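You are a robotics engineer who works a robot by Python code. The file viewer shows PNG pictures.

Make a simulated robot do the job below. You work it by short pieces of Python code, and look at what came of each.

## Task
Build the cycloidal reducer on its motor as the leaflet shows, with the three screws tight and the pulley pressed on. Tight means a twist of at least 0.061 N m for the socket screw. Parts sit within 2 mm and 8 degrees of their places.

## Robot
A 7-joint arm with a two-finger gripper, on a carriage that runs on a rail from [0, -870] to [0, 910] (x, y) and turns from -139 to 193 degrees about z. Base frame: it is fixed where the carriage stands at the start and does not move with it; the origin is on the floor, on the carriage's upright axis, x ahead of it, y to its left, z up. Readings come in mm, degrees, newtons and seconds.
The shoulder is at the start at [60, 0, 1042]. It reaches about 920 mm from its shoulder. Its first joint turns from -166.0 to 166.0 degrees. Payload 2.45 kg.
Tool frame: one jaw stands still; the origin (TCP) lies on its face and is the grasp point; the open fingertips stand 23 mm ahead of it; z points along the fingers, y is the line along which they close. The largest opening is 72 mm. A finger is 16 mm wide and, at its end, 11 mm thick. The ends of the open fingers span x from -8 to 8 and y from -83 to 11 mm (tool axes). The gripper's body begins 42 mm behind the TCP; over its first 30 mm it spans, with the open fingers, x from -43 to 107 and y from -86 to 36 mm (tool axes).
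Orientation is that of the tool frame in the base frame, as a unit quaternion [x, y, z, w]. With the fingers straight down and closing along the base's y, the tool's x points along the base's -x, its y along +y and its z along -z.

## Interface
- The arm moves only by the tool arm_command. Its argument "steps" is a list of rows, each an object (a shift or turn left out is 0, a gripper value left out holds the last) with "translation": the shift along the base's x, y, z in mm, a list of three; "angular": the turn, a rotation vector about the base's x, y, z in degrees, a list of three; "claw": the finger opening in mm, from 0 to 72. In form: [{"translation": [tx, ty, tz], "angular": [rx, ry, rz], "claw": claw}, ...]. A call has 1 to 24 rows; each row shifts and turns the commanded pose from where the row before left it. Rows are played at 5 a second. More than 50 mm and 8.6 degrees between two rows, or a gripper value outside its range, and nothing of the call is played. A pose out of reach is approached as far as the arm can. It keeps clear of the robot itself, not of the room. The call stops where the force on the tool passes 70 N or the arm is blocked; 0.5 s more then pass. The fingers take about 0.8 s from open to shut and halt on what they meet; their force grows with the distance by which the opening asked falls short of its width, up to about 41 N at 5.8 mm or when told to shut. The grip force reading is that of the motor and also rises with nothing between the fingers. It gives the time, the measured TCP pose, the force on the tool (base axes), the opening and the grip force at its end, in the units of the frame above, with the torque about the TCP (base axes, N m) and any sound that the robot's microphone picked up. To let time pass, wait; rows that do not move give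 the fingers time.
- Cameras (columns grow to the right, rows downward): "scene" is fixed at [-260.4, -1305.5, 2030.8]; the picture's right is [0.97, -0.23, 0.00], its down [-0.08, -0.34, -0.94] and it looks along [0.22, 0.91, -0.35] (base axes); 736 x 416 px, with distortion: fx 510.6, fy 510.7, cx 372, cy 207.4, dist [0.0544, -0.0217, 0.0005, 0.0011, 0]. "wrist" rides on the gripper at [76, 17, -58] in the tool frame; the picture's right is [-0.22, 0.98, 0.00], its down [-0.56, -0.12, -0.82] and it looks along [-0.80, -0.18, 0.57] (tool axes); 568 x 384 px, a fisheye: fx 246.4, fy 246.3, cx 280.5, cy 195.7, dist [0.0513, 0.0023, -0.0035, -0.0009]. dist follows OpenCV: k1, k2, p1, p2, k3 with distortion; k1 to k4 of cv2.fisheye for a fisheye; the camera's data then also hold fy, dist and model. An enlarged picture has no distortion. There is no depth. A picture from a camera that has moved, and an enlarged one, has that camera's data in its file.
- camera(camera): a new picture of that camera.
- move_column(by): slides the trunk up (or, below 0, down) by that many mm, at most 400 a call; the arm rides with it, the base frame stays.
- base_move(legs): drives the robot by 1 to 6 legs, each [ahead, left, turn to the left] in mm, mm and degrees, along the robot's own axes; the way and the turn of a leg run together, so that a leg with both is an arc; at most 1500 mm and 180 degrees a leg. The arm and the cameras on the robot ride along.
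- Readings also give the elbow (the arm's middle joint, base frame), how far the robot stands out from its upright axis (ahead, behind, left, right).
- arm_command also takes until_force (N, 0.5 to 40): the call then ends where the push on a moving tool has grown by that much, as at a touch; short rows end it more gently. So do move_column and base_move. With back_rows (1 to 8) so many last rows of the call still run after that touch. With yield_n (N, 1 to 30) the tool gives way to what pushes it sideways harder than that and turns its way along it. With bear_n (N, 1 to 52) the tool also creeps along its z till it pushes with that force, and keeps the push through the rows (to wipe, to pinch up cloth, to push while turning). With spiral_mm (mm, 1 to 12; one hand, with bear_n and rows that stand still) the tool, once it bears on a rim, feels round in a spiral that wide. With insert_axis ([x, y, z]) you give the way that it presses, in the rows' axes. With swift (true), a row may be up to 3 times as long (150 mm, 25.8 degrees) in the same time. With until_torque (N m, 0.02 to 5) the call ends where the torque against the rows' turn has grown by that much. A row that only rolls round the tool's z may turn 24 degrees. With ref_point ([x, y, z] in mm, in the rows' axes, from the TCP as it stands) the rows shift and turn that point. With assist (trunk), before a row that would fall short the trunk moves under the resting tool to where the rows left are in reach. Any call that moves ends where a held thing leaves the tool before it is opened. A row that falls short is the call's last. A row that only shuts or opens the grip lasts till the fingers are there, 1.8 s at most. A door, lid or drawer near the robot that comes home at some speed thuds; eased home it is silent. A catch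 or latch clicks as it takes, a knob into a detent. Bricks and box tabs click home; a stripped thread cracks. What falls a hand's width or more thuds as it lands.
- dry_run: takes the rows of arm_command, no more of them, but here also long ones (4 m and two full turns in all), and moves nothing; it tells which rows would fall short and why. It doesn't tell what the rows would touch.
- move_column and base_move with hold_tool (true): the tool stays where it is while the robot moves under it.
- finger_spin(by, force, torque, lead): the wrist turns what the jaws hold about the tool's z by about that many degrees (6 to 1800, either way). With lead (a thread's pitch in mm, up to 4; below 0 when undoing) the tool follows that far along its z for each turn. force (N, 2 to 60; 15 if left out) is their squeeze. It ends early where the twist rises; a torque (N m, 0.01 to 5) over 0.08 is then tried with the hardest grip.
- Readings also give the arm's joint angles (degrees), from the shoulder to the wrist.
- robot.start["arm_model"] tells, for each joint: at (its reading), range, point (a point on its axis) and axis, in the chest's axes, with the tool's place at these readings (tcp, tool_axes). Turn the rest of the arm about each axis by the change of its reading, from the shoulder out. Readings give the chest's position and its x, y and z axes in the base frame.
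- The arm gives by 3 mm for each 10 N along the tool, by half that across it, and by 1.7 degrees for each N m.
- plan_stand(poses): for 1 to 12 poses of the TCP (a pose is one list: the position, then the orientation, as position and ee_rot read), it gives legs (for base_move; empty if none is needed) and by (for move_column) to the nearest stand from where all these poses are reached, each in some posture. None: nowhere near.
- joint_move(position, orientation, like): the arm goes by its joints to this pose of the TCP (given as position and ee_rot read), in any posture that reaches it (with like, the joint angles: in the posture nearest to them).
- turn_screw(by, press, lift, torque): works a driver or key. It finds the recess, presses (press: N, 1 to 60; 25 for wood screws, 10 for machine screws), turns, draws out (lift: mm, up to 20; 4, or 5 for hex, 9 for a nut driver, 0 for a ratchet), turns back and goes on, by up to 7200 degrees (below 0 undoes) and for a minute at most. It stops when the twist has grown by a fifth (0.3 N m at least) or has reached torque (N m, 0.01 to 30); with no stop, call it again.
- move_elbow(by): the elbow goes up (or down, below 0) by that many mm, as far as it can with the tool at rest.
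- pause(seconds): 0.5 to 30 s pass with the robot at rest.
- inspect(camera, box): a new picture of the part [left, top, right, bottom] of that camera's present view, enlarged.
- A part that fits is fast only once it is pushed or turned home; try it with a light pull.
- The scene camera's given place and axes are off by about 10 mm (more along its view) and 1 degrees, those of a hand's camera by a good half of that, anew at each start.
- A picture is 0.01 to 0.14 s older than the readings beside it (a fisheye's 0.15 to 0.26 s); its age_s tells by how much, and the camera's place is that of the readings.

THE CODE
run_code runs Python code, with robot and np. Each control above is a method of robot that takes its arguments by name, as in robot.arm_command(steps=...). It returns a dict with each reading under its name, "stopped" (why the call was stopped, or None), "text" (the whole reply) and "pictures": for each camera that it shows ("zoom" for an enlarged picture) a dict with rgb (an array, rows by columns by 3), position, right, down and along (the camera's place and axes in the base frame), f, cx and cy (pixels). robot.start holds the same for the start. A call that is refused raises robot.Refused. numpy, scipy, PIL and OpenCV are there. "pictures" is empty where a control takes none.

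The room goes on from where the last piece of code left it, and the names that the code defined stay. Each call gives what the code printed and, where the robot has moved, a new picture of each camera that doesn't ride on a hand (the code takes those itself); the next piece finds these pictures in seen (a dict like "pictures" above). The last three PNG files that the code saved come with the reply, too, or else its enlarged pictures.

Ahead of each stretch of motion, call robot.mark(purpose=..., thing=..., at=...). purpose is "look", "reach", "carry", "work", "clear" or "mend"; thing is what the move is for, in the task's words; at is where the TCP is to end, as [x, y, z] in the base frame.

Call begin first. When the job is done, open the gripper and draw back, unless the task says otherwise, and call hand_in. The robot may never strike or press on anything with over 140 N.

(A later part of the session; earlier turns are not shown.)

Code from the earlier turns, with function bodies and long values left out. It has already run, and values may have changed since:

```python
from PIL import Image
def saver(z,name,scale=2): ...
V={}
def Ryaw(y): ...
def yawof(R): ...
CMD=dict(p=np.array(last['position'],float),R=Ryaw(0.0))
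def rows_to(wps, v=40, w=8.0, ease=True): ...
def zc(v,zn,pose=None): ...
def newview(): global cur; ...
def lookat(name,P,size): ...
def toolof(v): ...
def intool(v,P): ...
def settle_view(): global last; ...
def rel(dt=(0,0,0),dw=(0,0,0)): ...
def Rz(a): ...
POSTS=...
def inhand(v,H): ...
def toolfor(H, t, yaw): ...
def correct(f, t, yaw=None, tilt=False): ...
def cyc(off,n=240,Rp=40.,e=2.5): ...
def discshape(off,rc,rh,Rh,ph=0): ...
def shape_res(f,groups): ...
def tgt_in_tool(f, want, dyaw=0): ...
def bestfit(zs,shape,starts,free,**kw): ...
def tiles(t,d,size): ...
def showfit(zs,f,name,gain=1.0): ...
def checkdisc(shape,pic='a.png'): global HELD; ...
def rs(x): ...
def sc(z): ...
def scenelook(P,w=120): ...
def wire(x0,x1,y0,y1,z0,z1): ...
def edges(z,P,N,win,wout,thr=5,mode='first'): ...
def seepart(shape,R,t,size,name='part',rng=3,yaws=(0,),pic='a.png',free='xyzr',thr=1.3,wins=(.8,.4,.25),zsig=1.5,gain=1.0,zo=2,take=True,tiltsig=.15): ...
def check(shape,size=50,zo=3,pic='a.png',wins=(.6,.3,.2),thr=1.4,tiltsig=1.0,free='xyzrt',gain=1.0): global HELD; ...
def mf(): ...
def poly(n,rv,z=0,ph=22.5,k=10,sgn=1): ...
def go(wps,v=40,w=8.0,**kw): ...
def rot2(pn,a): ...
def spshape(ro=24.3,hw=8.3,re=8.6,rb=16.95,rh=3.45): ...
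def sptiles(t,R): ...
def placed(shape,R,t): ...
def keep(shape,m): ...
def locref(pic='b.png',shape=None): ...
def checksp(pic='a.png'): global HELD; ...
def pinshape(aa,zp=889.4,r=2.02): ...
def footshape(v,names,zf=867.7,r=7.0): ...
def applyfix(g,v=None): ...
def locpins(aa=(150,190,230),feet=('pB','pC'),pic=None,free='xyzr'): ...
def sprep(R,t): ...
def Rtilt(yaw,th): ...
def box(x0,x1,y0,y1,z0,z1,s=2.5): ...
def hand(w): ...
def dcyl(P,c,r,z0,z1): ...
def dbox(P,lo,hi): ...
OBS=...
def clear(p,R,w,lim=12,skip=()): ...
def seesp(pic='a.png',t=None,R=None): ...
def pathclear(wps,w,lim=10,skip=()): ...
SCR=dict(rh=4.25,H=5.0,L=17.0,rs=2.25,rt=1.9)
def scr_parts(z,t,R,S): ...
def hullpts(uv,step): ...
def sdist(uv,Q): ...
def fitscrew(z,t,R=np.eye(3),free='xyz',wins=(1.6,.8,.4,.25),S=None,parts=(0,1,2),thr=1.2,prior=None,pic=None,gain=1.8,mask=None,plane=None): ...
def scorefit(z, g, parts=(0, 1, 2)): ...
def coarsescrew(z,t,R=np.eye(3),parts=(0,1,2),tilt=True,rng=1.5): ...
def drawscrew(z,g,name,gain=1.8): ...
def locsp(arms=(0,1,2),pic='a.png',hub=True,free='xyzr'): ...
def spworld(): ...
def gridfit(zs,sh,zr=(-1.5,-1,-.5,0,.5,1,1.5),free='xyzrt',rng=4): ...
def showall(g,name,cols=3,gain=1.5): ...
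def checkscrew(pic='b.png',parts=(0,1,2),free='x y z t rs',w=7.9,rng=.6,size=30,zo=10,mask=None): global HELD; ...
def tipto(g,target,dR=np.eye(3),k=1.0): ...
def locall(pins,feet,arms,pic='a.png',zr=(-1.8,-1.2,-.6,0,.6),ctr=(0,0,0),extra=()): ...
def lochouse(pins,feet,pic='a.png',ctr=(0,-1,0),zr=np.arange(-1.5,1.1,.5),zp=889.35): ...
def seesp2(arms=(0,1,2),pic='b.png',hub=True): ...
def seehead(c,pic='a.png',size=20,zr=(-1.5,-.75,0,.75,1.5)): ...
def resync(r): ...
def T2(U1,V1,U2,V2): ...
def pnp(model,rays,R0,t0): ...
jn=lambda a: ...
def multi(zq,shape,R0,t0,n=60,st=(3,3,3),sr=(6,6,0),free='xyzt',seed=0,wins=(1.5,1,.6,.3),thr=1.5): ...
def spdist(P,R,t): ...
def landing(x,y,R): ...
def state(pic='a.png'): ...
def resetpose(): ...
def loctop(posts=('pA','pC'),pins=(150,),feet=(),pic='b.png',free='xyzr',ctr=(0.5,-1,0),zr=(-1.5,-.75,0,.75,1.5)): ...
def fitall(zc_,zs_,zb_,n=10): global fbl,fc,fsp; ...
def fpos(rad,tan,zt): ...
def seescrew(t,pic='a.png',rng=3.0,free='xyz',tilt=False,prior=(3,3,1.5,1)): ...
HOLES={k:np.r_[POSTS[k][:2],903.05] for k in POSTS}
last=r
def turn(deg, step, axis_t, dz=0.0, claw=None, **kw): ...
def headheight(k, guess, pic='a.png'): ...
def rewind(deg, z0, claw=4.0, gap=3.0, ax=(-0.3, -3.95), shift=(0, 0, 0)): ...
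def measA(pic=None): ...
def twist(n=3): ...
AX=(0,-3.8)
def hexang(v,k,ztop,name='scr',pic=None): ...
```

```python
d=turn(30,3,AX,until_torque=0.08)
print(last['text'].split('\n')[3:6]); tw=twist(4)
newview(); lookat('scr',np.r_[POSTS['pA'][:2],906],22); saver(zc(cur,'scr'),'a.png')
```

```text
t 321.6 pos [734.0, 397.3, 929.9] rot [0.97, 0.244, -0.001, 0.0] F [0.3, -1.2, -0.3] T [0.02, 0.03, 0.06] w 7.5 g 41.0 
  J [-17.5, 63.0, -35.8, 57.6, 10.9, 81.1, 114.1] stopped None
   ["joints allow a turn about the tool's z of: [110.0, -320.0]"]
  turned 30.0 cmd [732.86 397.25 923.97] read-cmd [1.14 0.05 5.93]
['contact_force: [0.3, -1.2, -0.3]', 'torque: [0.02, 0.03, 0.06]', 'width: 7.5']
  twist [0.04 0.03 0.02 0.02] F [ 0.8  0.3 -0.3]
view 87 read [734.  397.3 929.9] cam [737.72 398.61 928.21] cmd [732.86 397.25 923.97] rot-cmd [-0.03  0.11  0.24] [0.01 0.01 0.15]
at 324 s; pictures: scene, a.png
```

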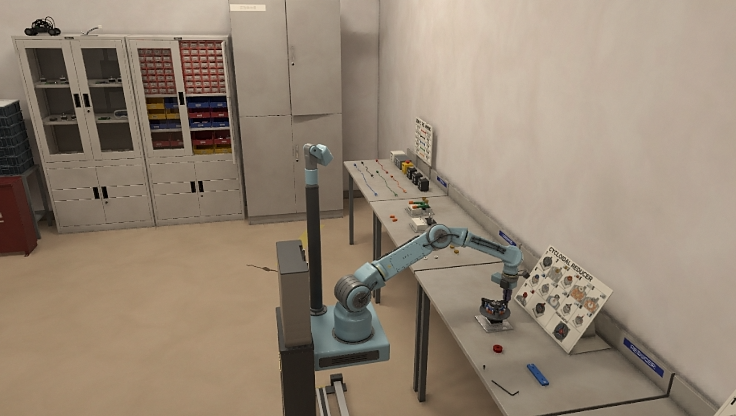

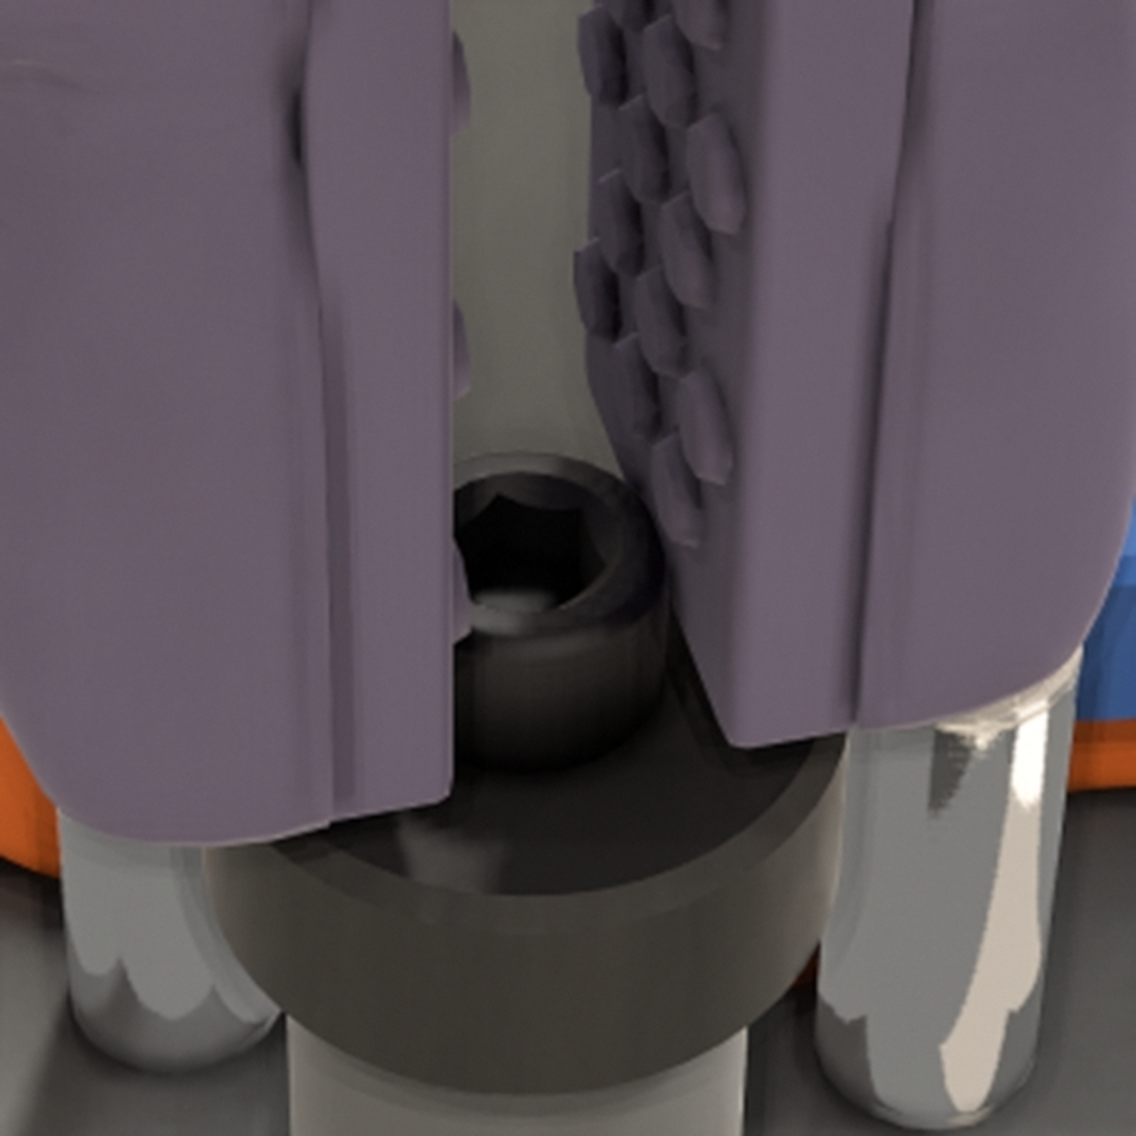

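```python
for i in range(3):
    d=turn(16,4,AX,until_torque=0.10)
    if last['stopped']: break
tw=twist(4)
newview(); lookat('scr',np.r_[POSTS['pA'][:2],906],22); saver(zc(cur,'scr'),'a.png')
```

```text
t 324.8 pos [733.7, 397.1, 929.9] rot [0.984, 0.176, -0.001, 0.0] F [0.0, -0.4, -0.3] T [-0.05, 0.03, 0.03] w 7.5 g 41.0 
  J [-18.2, 63.5, -37.8, 57.5, 12.4, 82.0, 121.1] stopped stopped in row 3: the torque grew by the amount asked; the commanded pose is now the measured one
   ["joints allow a turn about the tool's z of: [100.0, -330.0]", 'stopped in row 3: the torque grew by the amount asked; the commanded pose is now the measured one']
  turned 8.0 cmd [732.38 397.03 923.97] read-cmd [1.32 0.07 5.93]
  twist [0.01 0.01 0.04 0.02] F [ 0.5 -0.1  0.5]
view 88 read [733.7 397.1 929.9] cam [737.49 398.89 928.46] cmd [732.38 397.03 923.97] rot-cmd [-0.02  0.11  0.24] [0.02 0.13 0.16]
at 327 s; pictures: scene, a.png
```

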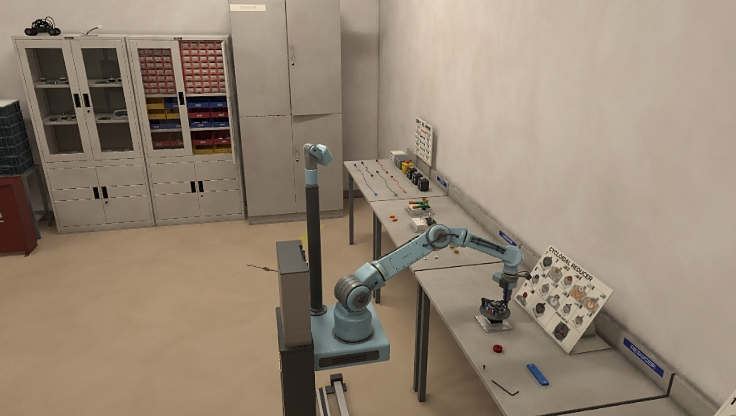

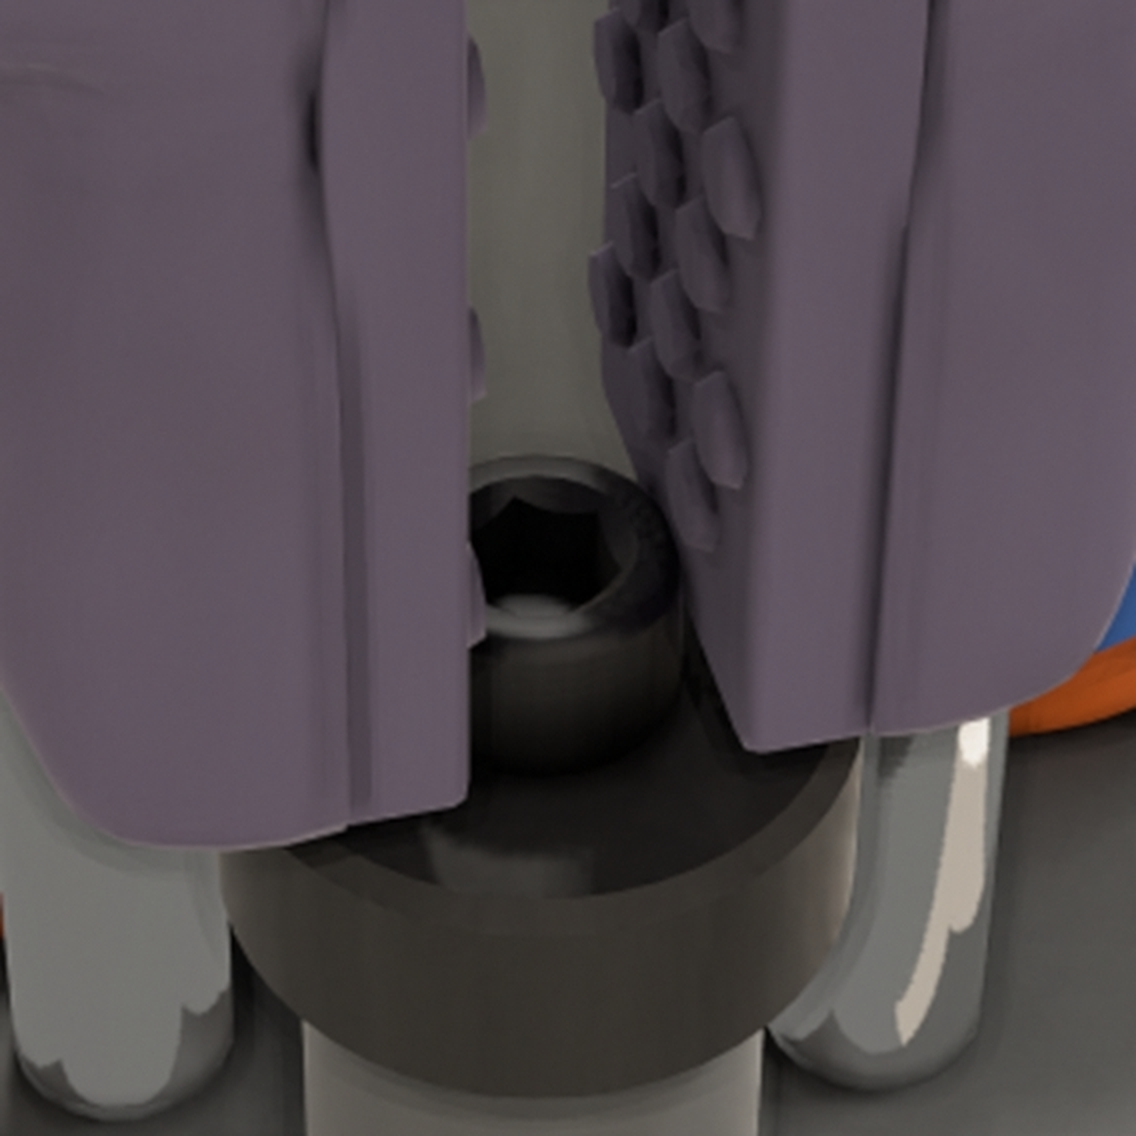

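```python
d=turn(36,3,AX,until_torque=0.13)
tw=twist(2)
newview(); lookat('scr',np.r_[POSTS['pA'][:2],906],22); saver(zc(cur,'scr'),'a.png')
```

```text
t 331.0 pos [731.9, 396.4, 928.1] rot [0.991, -0.135, -0.001, 0.0] F [1.8, -0.4, -0.3] T [-0.06, -0.12, 0.16] w 7.7 g 40.3 
  J [-21.4, 65.5, -46.6, 58.5, 19.6, 85.0, 151.7] stopped None
   ["joints allow a turn about the tool's z of: [70.0, -360.0]"]
  turned 36.0 cmd [730.03 396.95 923.97] read-cmd [ 1.87 -0.55  4.13]
  twist [0.06 0.12] F [4.6 0.1 0.5]
view 89 read [731.9 396.4 928.1] cam [736.96 397.44 928.88] cmd [730.03 396.95 923.97] rot-cmd [0.02 0.11 0.44] [0.05 0.04 0.05]
at 332 s; pictures: scene, a.png
```

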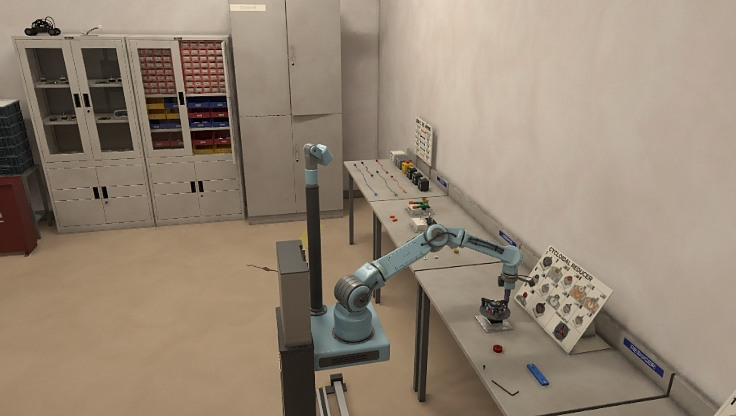

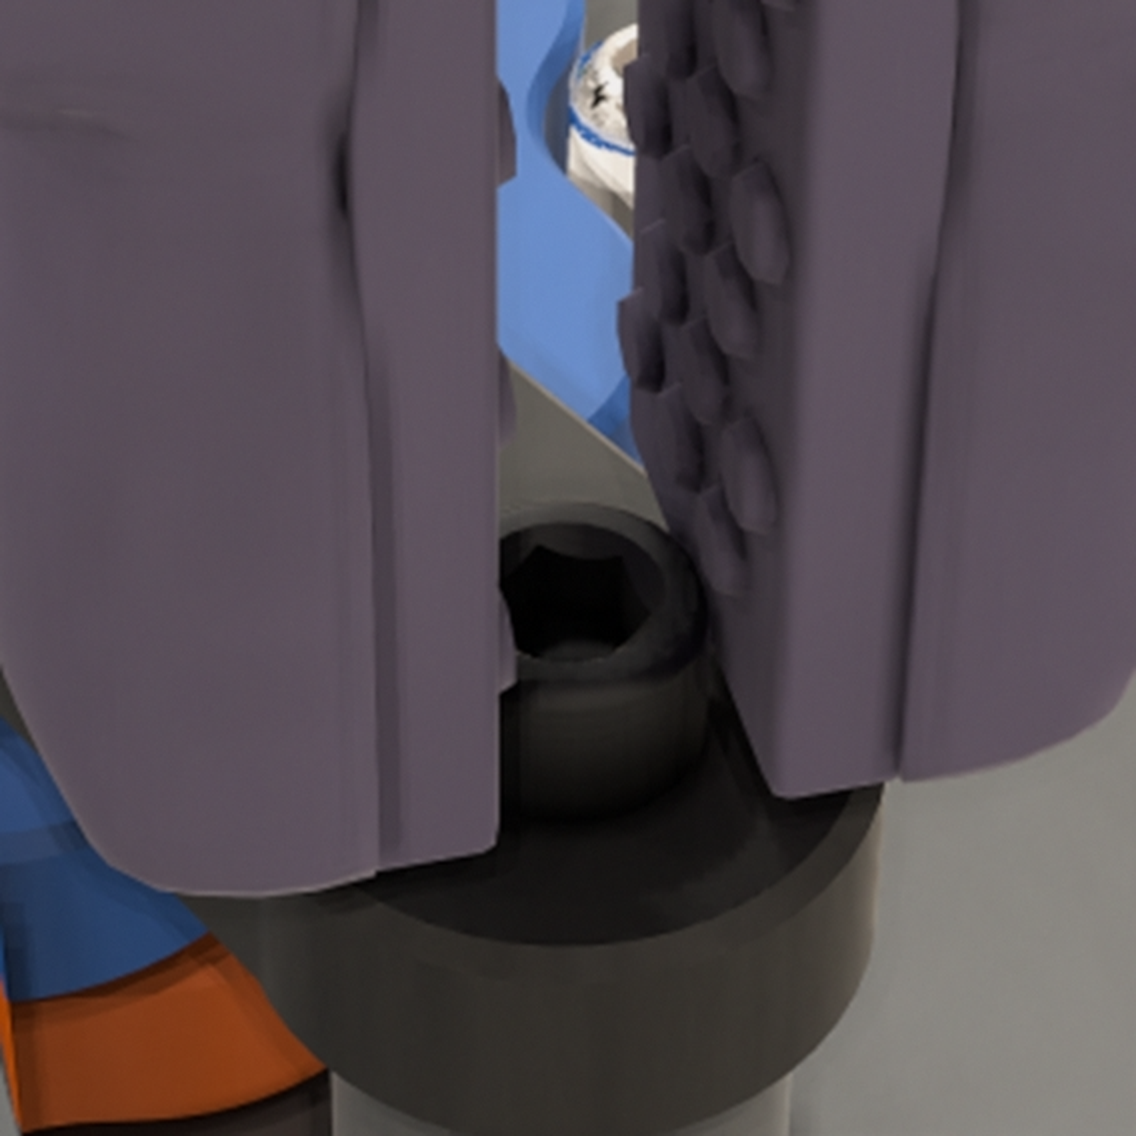

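```python
def resync2(off=(-1.2,0.6,-0.4)):
    CMD['p']=np.array(last['position'],float)+off
last=robot.pause(seconds=0.5); resync2()
print(yawof(CMD['R']))
OBS['scrA']=lambda P:dcyl(P,POSTS['pA'],4.2,903,908.2)
sA=np.array([511.0,122.4,818.3]); RS=Ryaw(-30)
off=np.array([-1.4,0,-0.5])
pg=sA-RS@np.array([0,-6.3,17.3])+off
p0=CMD['p'].copy(); p1=rel((0,3,0))
robot.mark(purpose='clear',thing='second socket screw',at=[float(x) for x in p1+[0,0,24]])
go([(p0,None,15),(p1+[0,0,1],None,15),(p1+[0,0,10],None,15,10),(p1+[-1,-6,24],Rz(8)@CMD['R'],15,16)])
robot.mark(purpose='reach',thing='third socket screw',at=[float(x) for x in pg])
w2=[(np.array([700,320,958.]),-135,16,40),(np.array([610,215,940.]),-85,16,45),(pg+[22,22,62],-42,16,35),(pg+[0,0,17],RS,16,18)]
pathclear(w2,16,12)
go(w2)
settle_view(); SCR['rs']=2.4
g=seescrew(sA)
```

```text
164.04237320399722
t 334.2 pos [728.6, 388.3, 951.7] rot [0.998, -0.067, 0.0, 0.001] F [-0.9, -0.6, -0.6] T [-0.04, 0.0, -0.01] w 15.4 g 0.1 
  J [-20.3, 63.0, -45.1, 58.4, 16.2, 86.4, 143.9] stopped None
   ["joints allow a turn about the tool's z of: [80.0, -350.0]"]
  cmd [728.78 388.22 951.7 ] read-cmd [-0.18  0.08  0.  ]
t 339.3 pos [513.8, 125.1, 852.7] rot [0.255, 0.967, 0.001, 0.002] F [-1.3, -0.9, 0.1] T [0.01, -0.01, 0.03] w 15.4 g 0.1 
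  J [27.5, 45.9, -0.3, 104.8, -7.9, 33.9, -7.2] stopped None
   ["joints allow a turn about the tool's z of: [290.0, -210.0]"]
  cmd [512.75 127.86 852.1 ] read-cmd [ 1.05 -2.76  0.6 ]
view 90 read [513.9 125.3 852.8] cam [513.92 128.   852.47] cmd [512.75 127.86 852.1 ] rot-cmd [ 0.05 -0.25  0.34] [ 0.04 -0.12  0.23]
screw top [511.29 121.53 817.31] tilt [0. 0.] {'rh': 4.03, 'H': 5.12, 'L': 17.24, 'rs': 2.4, 'rt': 1.75} in 81 / 84 rms 0.025
 top in tool [-0.18 -5.83 35.31]
at 340 s; pictures: scene, a.png
```

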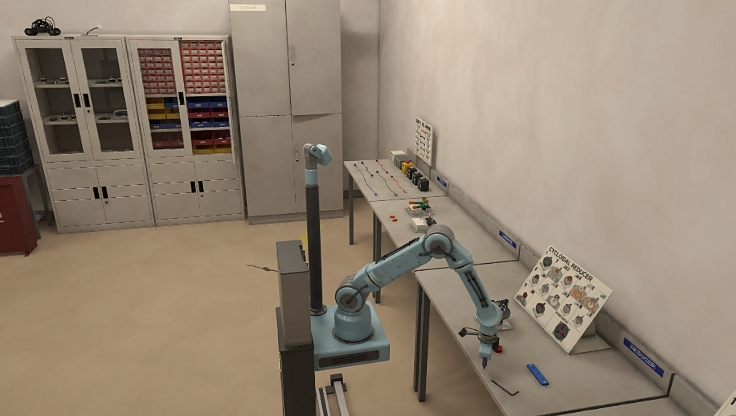

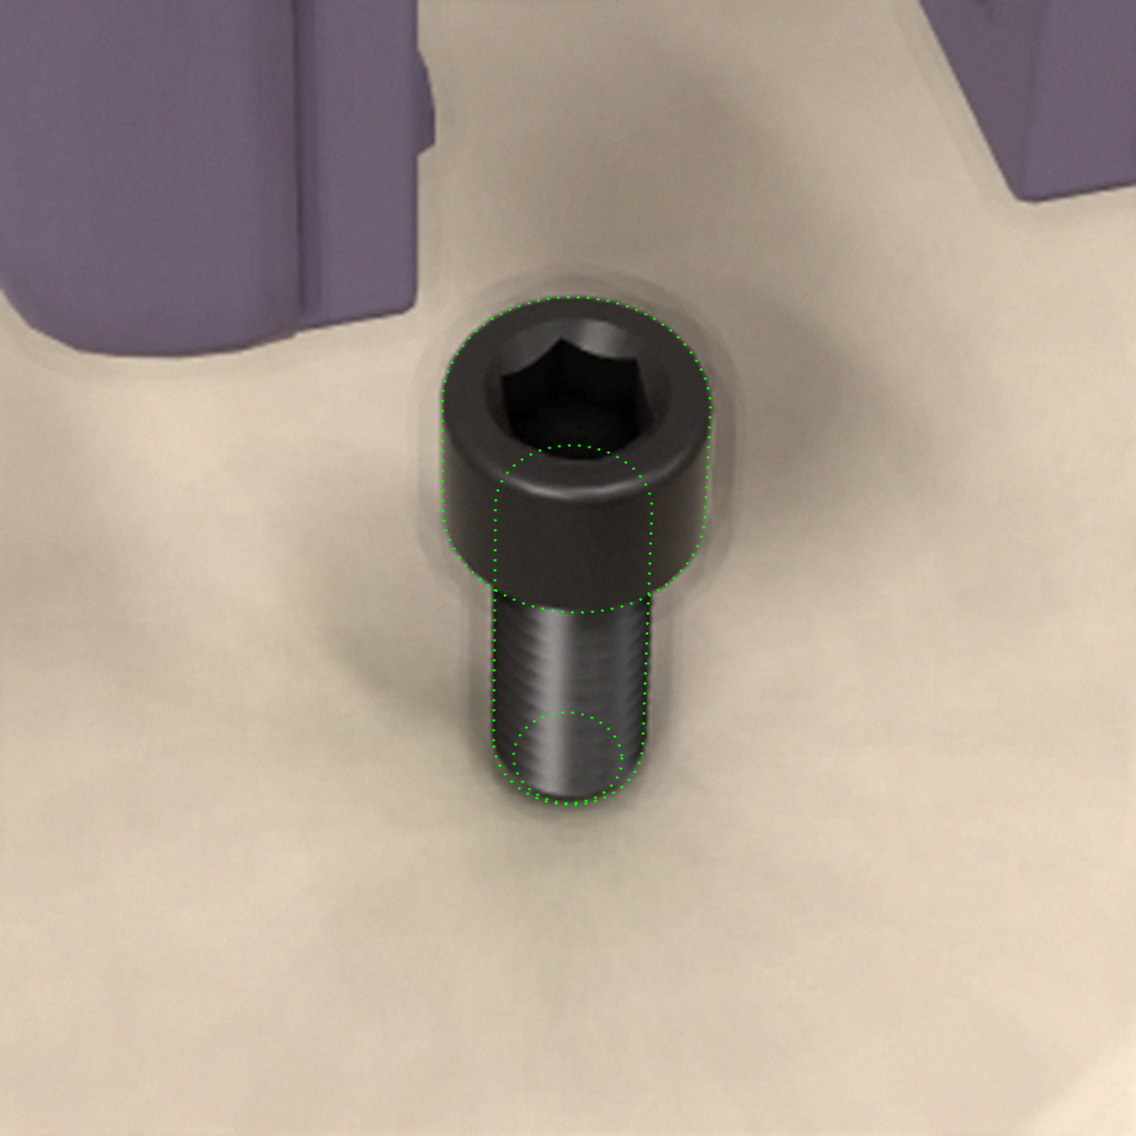

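```python
it=intool(cur,g['t']); d=it-np.array([0,-5.9,17.3])
go([(rel([d[0],d[1],9]),None,None,9),(rel(d),None,None,4.5)],until_force=3)
settle_view(); g=seescrew(g['t'],rng=2.1)
```

```text
t 341.2 pos [512.8, 128.7, 834.1] rot [0.256, 0.967, 0.001, 0.002] F [-0.1, 1.3, 0.0] T [0.02, 0.02, -0.03] w 15.4 g 0.1 
  J [27.4, 47.8, -0.3, 105.0, -7.2, 31.4, -6.4] stopped None
   ["joints allow a turn about the tool's z of: [290.0, -210.0]"]
  cmd [512.94 127.83 834.09] read-cmd [-0.14  0.87  0.01]
view 91 read [512.9 128.7 834.3] cam [513.46 129.21 835.51] cmd [512.94 127.83 834.09] rot-cmd [ 0.05 -0.25  0.34] [ 0.11 -0.11  0.17]
screw top [511.47 122.14 817.35] tilt [0. 0.] {'rh': 4.03, 'H': 5.12, 'L': 17.24, 'rs': 2.4, 'rt': 1.75} in 76 / 81 rms 0.033
 top in tool [-1.86 -6.82 17.54]
at 342 s; pictures: scene, a.png
```

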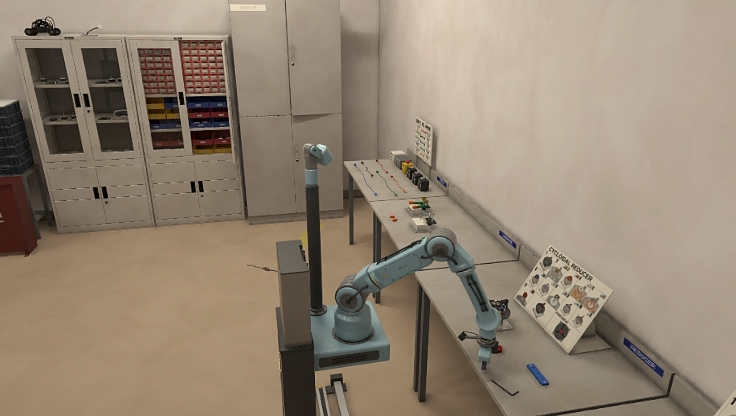

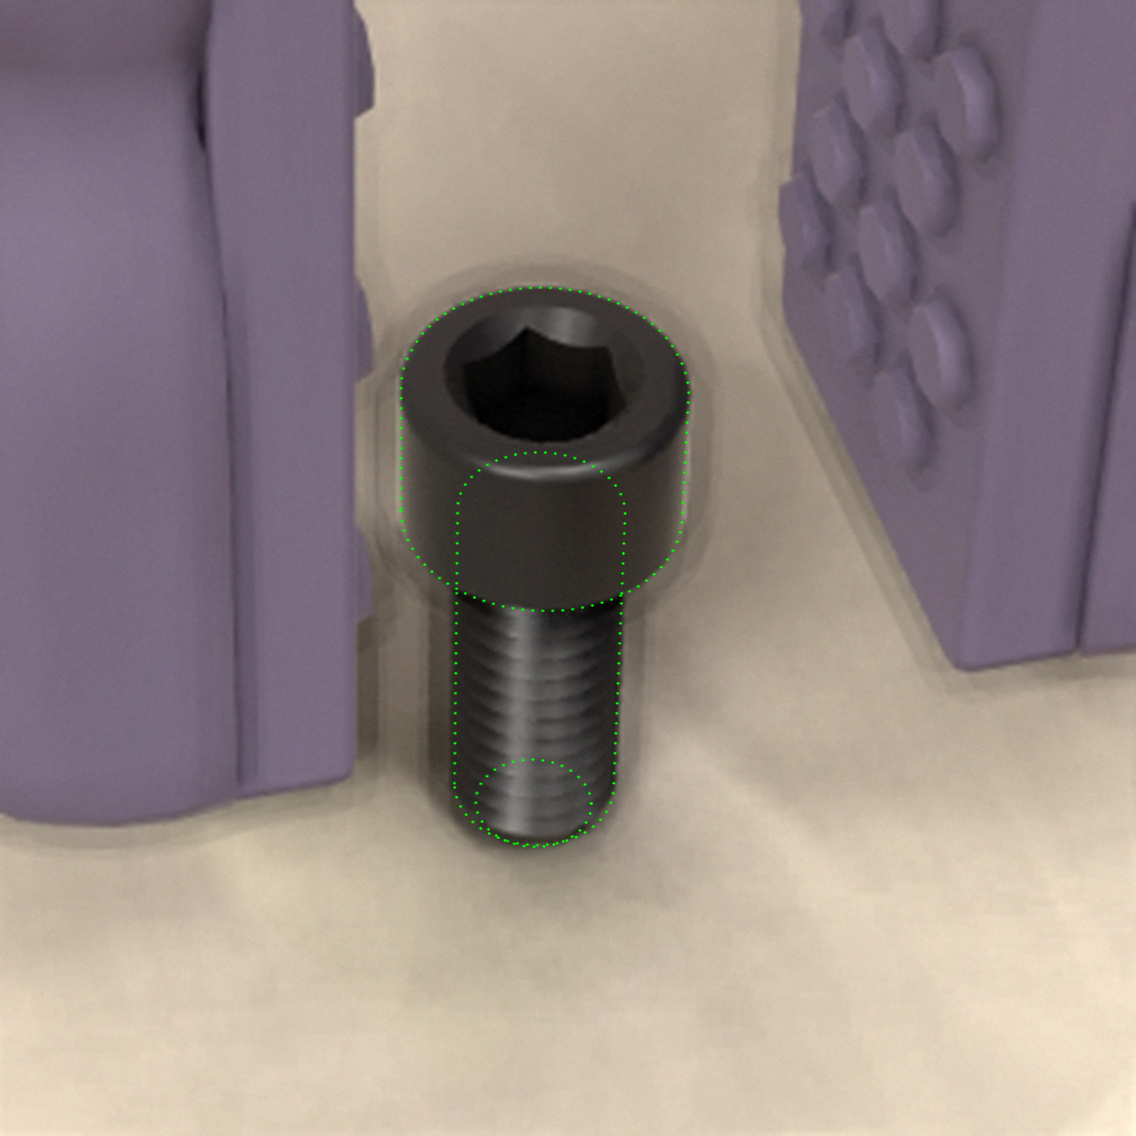

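```python
p1=rel((-1.1,-2.1,0.1))
go([(p1,None,12,1.5),(p1,None,12)])
settle_view(); g=seescrew(g['t'],rng=1.8,pic=None)
it=intool(cur,g['t']); print(it)
if -6.2<it[1]<-3.7:
    p1=rel((0,min(0,(it[1]+4.4)*0.9),0))
    go([(p1,None,12),(p1,None,8.5),(p1,None,3.0),(p1,None,3.0)])
    settle_view()
    HELD=(toolof(cur)[0].T,np.array([it[0],-3.9,it[2]])); g=checkscrew(rng=1.2,zo=8,w=last['width']-.2)
```

```text
t 342.4 pos [512.9, 126.2, 834.6] rot [0.256, 0.967, 0.001, 0.002] F [0.4, -0.1, -0.1] T [0.02, 0.01, 0.03] w 11.8 g 0.0 
  J [27.6, 47.9, -0.3, 104.6, -7.3, 31.7, -6.6] stopped None
   ["joints allow a turn about the tool's z of: [290.0, -210.0]"]
  cmd [512.84 125.46 833.99] read-cmd [0.06 0.74 0.61]
view 92 read [512.9 126.4 834.5] cam [513.83 126.31 835.16] cmd [512.84 125.46 833.99] rot-cmd [ 0.05 -0.25  0.34] [ 0.01 -0.08  0.16]
screw top [510.94 121.86 817.29] tilt [0. 0.] {'rh': 4.03, 'H': 5.12, 'L': 17.24, 'rs': 2.4, 'rt': 1.75} in 68 / 76 rms 0.032
 top in tool [-0.08 -5.14 17.53]
[-0.08 -5.14 17.53]
t 344.9 pos [512.8, 124.7, 834.0] rot [0.256, 0.967, 0.001, 0.002] F [-0.6, 0.2, -0.1] T [-0.01, 0.02, 0.0] w 8.2 g 32.3 
  J [27.7, 48.0, -0.3, 104.6, -7.3, 31.6, -6.7] stopped None
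   ['mean force: [0.03, 0.03, -0.12]', "joints allow a turn about the tool's z of: [290.0, -210.0]"]
  cmd [512.51 124.89 833.99] read-cmd [ 0.29 -0.19  0.01]
view 93 read [512.8 124.7 834. ] cam [514.78 125.55 834.1 ] cmd [512.51 124.89 833.99] rot-cmd [ 0.05 -0.25  0.34] [ 0.14 -0.02  0.17]
screw top [512.54 121.43 816.41] tilt [0.33 0.85] {'rh': 4.03, 'H': 5.12, 'L': 17.24, 'rs': 2.54, 'rt': 1.75} in 63 / 70 rms 0.039
 head c [-0.68 -3.89 20.13] tip [-0.43 -3.96 34.62]
at 345 s; pictures: scene, b.png
```

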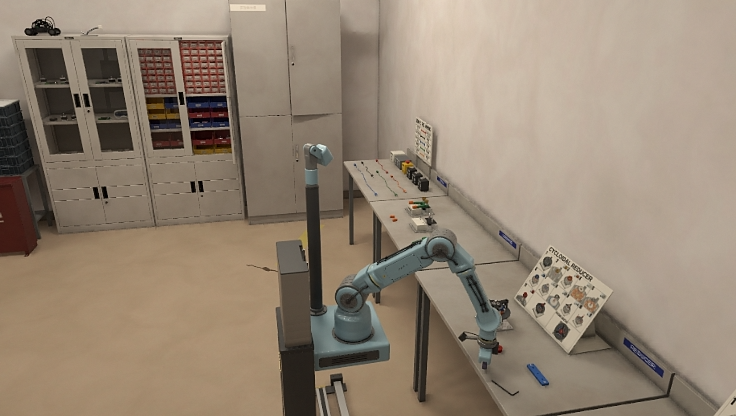

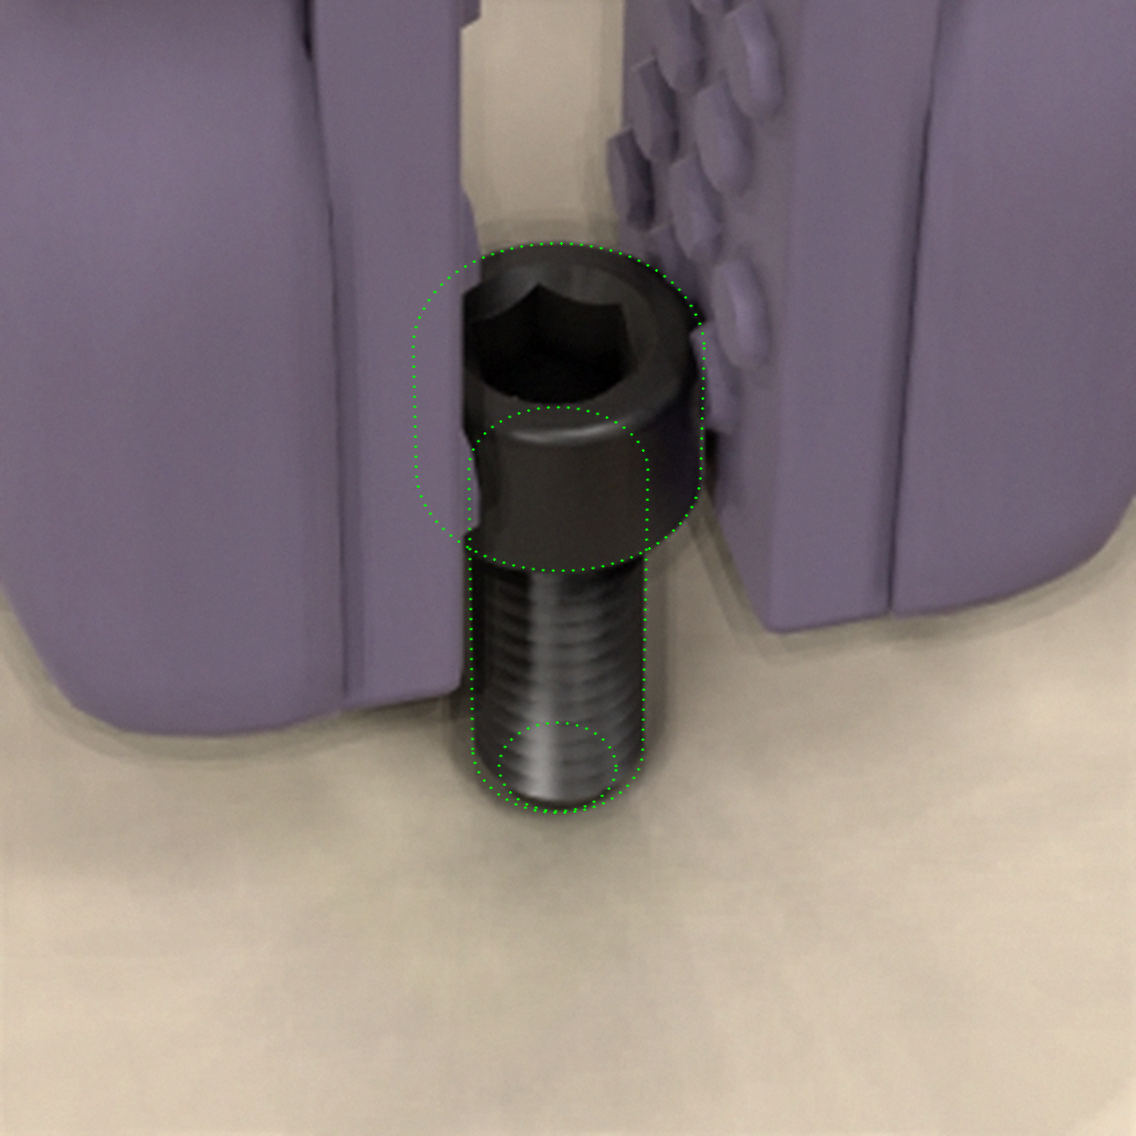

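```python
import inspect as _i
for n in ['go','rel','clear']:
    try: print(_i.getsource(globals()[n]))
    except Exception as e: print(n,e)
print(OBS if not isinstance(OBS,dict) else list(OBS.keys()))
import dis
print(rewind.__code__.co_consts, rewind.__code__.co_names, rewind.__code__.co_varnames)
print(last['joint angles'],last['position'])
for v in sorted(V)[-25:]:
    print(v,np.round(V[v]['cmd'][0],1),round(yawof(V[v]['cmd'][1]),1),V[v]['r']['width'],V[v]['r']['joint angles'],list(V[v]['z'].keys()))
```

```text
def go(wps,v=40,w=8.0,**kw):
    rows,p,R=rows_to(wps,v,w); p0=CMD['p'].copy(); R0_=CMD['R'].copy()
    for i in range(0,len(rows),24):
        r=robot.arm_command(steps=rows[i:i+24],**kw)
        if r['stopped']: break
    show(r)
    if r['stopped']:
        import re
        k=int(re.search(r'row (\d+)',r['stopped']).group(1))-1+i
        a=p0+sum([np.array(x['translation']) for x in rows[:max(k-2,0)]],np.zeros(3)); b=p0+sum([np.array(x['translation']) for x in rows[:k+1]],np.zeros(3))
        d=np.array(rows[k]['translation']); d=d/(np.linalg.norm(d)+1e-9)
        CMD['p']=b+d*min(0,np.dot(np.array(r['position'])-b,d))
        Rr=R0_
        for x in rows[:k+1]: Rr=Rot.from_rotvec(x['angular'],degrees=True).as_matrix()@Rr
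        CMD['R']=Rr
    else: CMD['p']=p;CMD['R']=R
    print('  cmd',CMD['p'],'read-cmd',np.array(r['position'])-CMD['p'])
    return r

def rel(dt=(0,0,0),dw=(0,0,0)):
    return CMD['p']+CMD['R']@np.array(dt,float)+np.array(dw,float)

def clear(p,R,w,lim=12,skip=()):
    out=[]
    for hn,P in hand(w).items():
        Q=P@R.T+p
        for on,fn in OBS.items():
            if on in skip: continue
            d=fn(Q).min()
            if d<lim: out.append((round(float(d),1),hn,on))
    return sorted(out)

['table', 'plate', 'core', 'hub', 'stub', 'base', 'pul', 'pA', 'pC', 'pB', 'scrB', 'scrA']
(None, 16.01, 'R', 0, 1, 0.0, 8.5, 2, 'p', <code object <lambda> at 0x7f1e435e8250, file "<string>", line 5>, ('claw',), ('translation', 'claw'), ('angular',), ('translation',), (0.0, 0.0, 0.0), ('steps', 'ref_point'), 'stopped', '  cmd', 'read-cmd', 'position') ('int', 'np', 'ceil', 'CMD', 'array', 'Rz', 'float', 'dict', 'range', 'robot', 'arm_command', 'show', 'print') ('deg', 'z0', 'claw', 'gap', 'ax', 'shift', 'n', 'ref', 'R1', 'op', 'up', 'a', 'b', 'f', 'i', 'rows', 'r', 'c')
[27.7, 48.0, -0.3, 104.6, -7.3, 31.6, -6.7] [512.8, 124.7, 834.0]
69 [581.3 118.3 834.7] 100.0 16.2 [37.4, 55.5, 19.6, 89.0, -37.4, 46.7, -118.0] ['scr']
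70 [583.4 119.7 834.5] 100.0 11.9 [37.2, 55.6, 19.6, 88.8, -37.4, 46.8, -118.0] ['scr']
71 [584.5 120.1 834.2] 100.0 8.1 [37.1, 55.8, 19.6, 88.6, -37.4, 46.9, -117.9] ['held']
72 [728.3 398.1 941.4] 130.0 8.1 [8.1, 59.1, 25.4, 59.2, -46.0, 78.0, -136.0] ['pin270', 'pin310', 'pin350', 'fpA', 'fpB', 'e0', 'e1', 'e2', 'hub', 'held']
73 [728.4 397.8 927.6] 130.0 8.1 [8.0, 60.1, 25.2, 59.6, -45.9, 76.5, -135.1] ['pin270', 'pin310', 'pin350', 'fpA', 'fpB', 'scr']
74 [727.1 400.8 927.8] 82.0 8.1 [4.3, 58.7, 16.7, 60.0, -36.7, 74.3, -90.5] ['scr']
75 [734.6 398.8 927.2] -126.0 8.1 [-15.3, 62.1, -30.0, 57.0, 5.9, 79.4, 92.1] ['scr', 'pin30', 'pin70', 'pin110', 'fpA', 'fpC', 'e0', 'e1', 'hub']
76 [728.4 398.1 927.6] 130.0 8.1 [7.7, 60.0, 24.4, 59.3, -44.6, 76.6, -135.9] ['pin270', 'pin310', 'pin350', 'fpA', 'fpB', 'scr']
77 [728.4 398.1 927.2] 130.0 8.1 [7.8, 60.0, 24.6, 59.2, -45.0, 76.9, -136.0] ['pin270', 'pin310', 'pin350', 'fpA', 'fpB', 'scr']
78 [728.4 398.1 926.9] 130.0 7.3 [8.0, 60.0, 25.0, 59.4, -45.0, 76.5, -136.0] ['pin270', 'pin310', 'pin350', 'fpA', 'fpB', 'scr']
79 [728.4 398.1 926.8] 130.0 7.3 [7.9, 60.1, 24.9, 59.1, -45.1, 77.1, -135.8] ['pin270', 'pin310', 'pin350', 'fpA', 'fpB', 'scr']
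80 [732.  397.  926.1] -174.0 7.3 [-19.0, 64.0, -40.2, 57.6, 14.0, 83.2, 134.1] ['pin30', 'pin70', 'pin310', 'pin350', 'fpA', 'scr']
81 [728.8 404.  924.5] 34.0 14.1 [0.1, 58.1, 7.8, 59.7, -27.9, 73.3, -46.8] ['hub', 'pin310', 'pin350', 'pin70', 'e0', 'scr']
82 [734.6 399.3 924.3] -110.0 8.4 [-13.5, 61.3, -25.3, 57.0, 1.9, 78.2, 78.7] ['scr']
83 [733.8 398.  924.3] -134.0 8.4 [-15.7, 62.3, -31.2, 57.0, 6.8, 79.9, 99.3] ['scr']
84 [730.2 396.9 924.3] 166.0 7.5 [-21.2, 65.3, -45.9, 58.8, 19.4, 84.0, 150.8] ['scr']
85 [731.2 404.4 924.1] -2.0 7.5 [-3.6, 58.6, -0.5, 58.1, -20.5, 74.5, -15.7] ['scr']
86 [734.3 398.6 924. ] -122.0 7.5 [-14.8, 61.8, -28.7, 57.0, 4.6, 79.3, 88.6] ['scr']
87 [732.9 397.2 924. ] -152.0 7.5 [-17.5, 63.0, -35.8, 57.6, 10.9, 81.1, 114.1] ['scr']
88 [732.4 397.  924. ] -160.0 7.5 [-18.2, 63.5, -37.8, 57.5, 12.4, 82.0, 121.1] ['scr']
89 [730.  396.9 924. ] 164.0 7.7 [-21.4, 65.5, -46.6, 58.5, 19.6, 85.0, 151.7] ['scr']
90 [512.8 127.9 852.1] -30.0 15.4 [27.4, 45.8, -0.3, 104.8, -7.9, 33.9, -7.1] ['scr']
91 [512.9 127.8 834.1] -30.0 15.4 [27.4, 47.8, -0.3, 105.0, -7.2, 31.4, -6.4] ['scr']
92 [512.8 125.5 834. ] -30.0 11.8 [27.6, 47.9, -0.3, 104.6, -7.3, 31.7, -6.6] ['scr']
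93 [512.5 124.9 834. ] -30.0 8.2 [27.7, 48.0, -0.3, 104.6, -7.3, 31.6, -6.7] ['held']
at 345 s; pictures: none, as the robot has not moved
```

```python
R1=Ryaw(130); tipT=np.array([-0.43,-3.96,34.6])
P=HOLES['pC']+[0,0,4.5]-R1@tipT+[-1.4,-0.3,-0.6]
wps=[(rel(dw=(0,0,12)),None,None,12),(np.array([520,160,885.]),-8,None,35),(np.array([570,320,950.]),70,None,30),(np.array([622,410,957.]),120,None,28),(P+[0,0,9],130,None,16),(P,130,None,6)]
pathclear(wps,8,15)
rows,_,_=rows_to(wps); print(len(rows),P)
print(robot.dry_run(steps=rows[:24])['text'])
robot.mark(purpose='carry',thing='third socket screw',at=[float(x) for x in P])
r=go(wps)
settle_view()
g=locall((70,110,150),('pC','pA'),(0,1,2),pic='a.png')
g=checkscrew(zo=11)
Rt,pt=toolof(cur); print('tip-hole',g['t']-g['R'][:,2]*17-HOLES['pC'],'axis',g['R'][:,2])
Image.fromarray(V[cur]['raw']['rgb']).resize((1136,768)).save('c.png')
```

```text
25 [638.49 430.38 941.55]
every row is in reach
t 351.0 pos [639.5, 430.3, 941.8] rot [0.907, -0.42, -0.004, -0.001] F [-0.5, 1.0, 0.6] T [-0.01, 0.04, 0.01] w 8.2 g 31.6 
  J [14.3, 49.6, 35.4, 85.7, -49.7, 64.9, -117.6] stopped None
   ["joints allow a turn about the tool's z of: [360.0, -60.0]"]
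  cmd [638.49 430.38 941.55] read-cmd [ 1.01 -0.08  0.25]
view 94 read [639.3 430.3 942.1] cam [643.33 429.73 942.15] cmd [638.49 430.38 941.55] rot-cmd [0.3  0.37 0.31] [0.18 0.23 0.25]
best fit t [679.52 390.11 894.87] tilt [ 0.5  -0.19] yaw -0.00 in 214 / 278 rms 0.047 [140. 166. 169. 145. 146.]
seen at [ 1.34 -1.43 -0.14]
  tool [640.12 431.85 942.04] cmd-true [-1.63 -1.47 -0.49]
screw top [642.28 434.94 924.17] tilt [-0.74 -1.87] {'rh': 4.03, 'H': 5.12, 'L': 17.24, 'rs': 2.36, 'rt': 1.75} in 52 / 60 rms 0.036
 head c [-0.94 -3.89 20.33] tip [-1.02 -4.37 34.82]
tip-hole [-0.15  1.74  4.13] axis [-0.01 -0.02  1.  ]
at 352 s; pictures: scene, a.png, b.png, c.png
```

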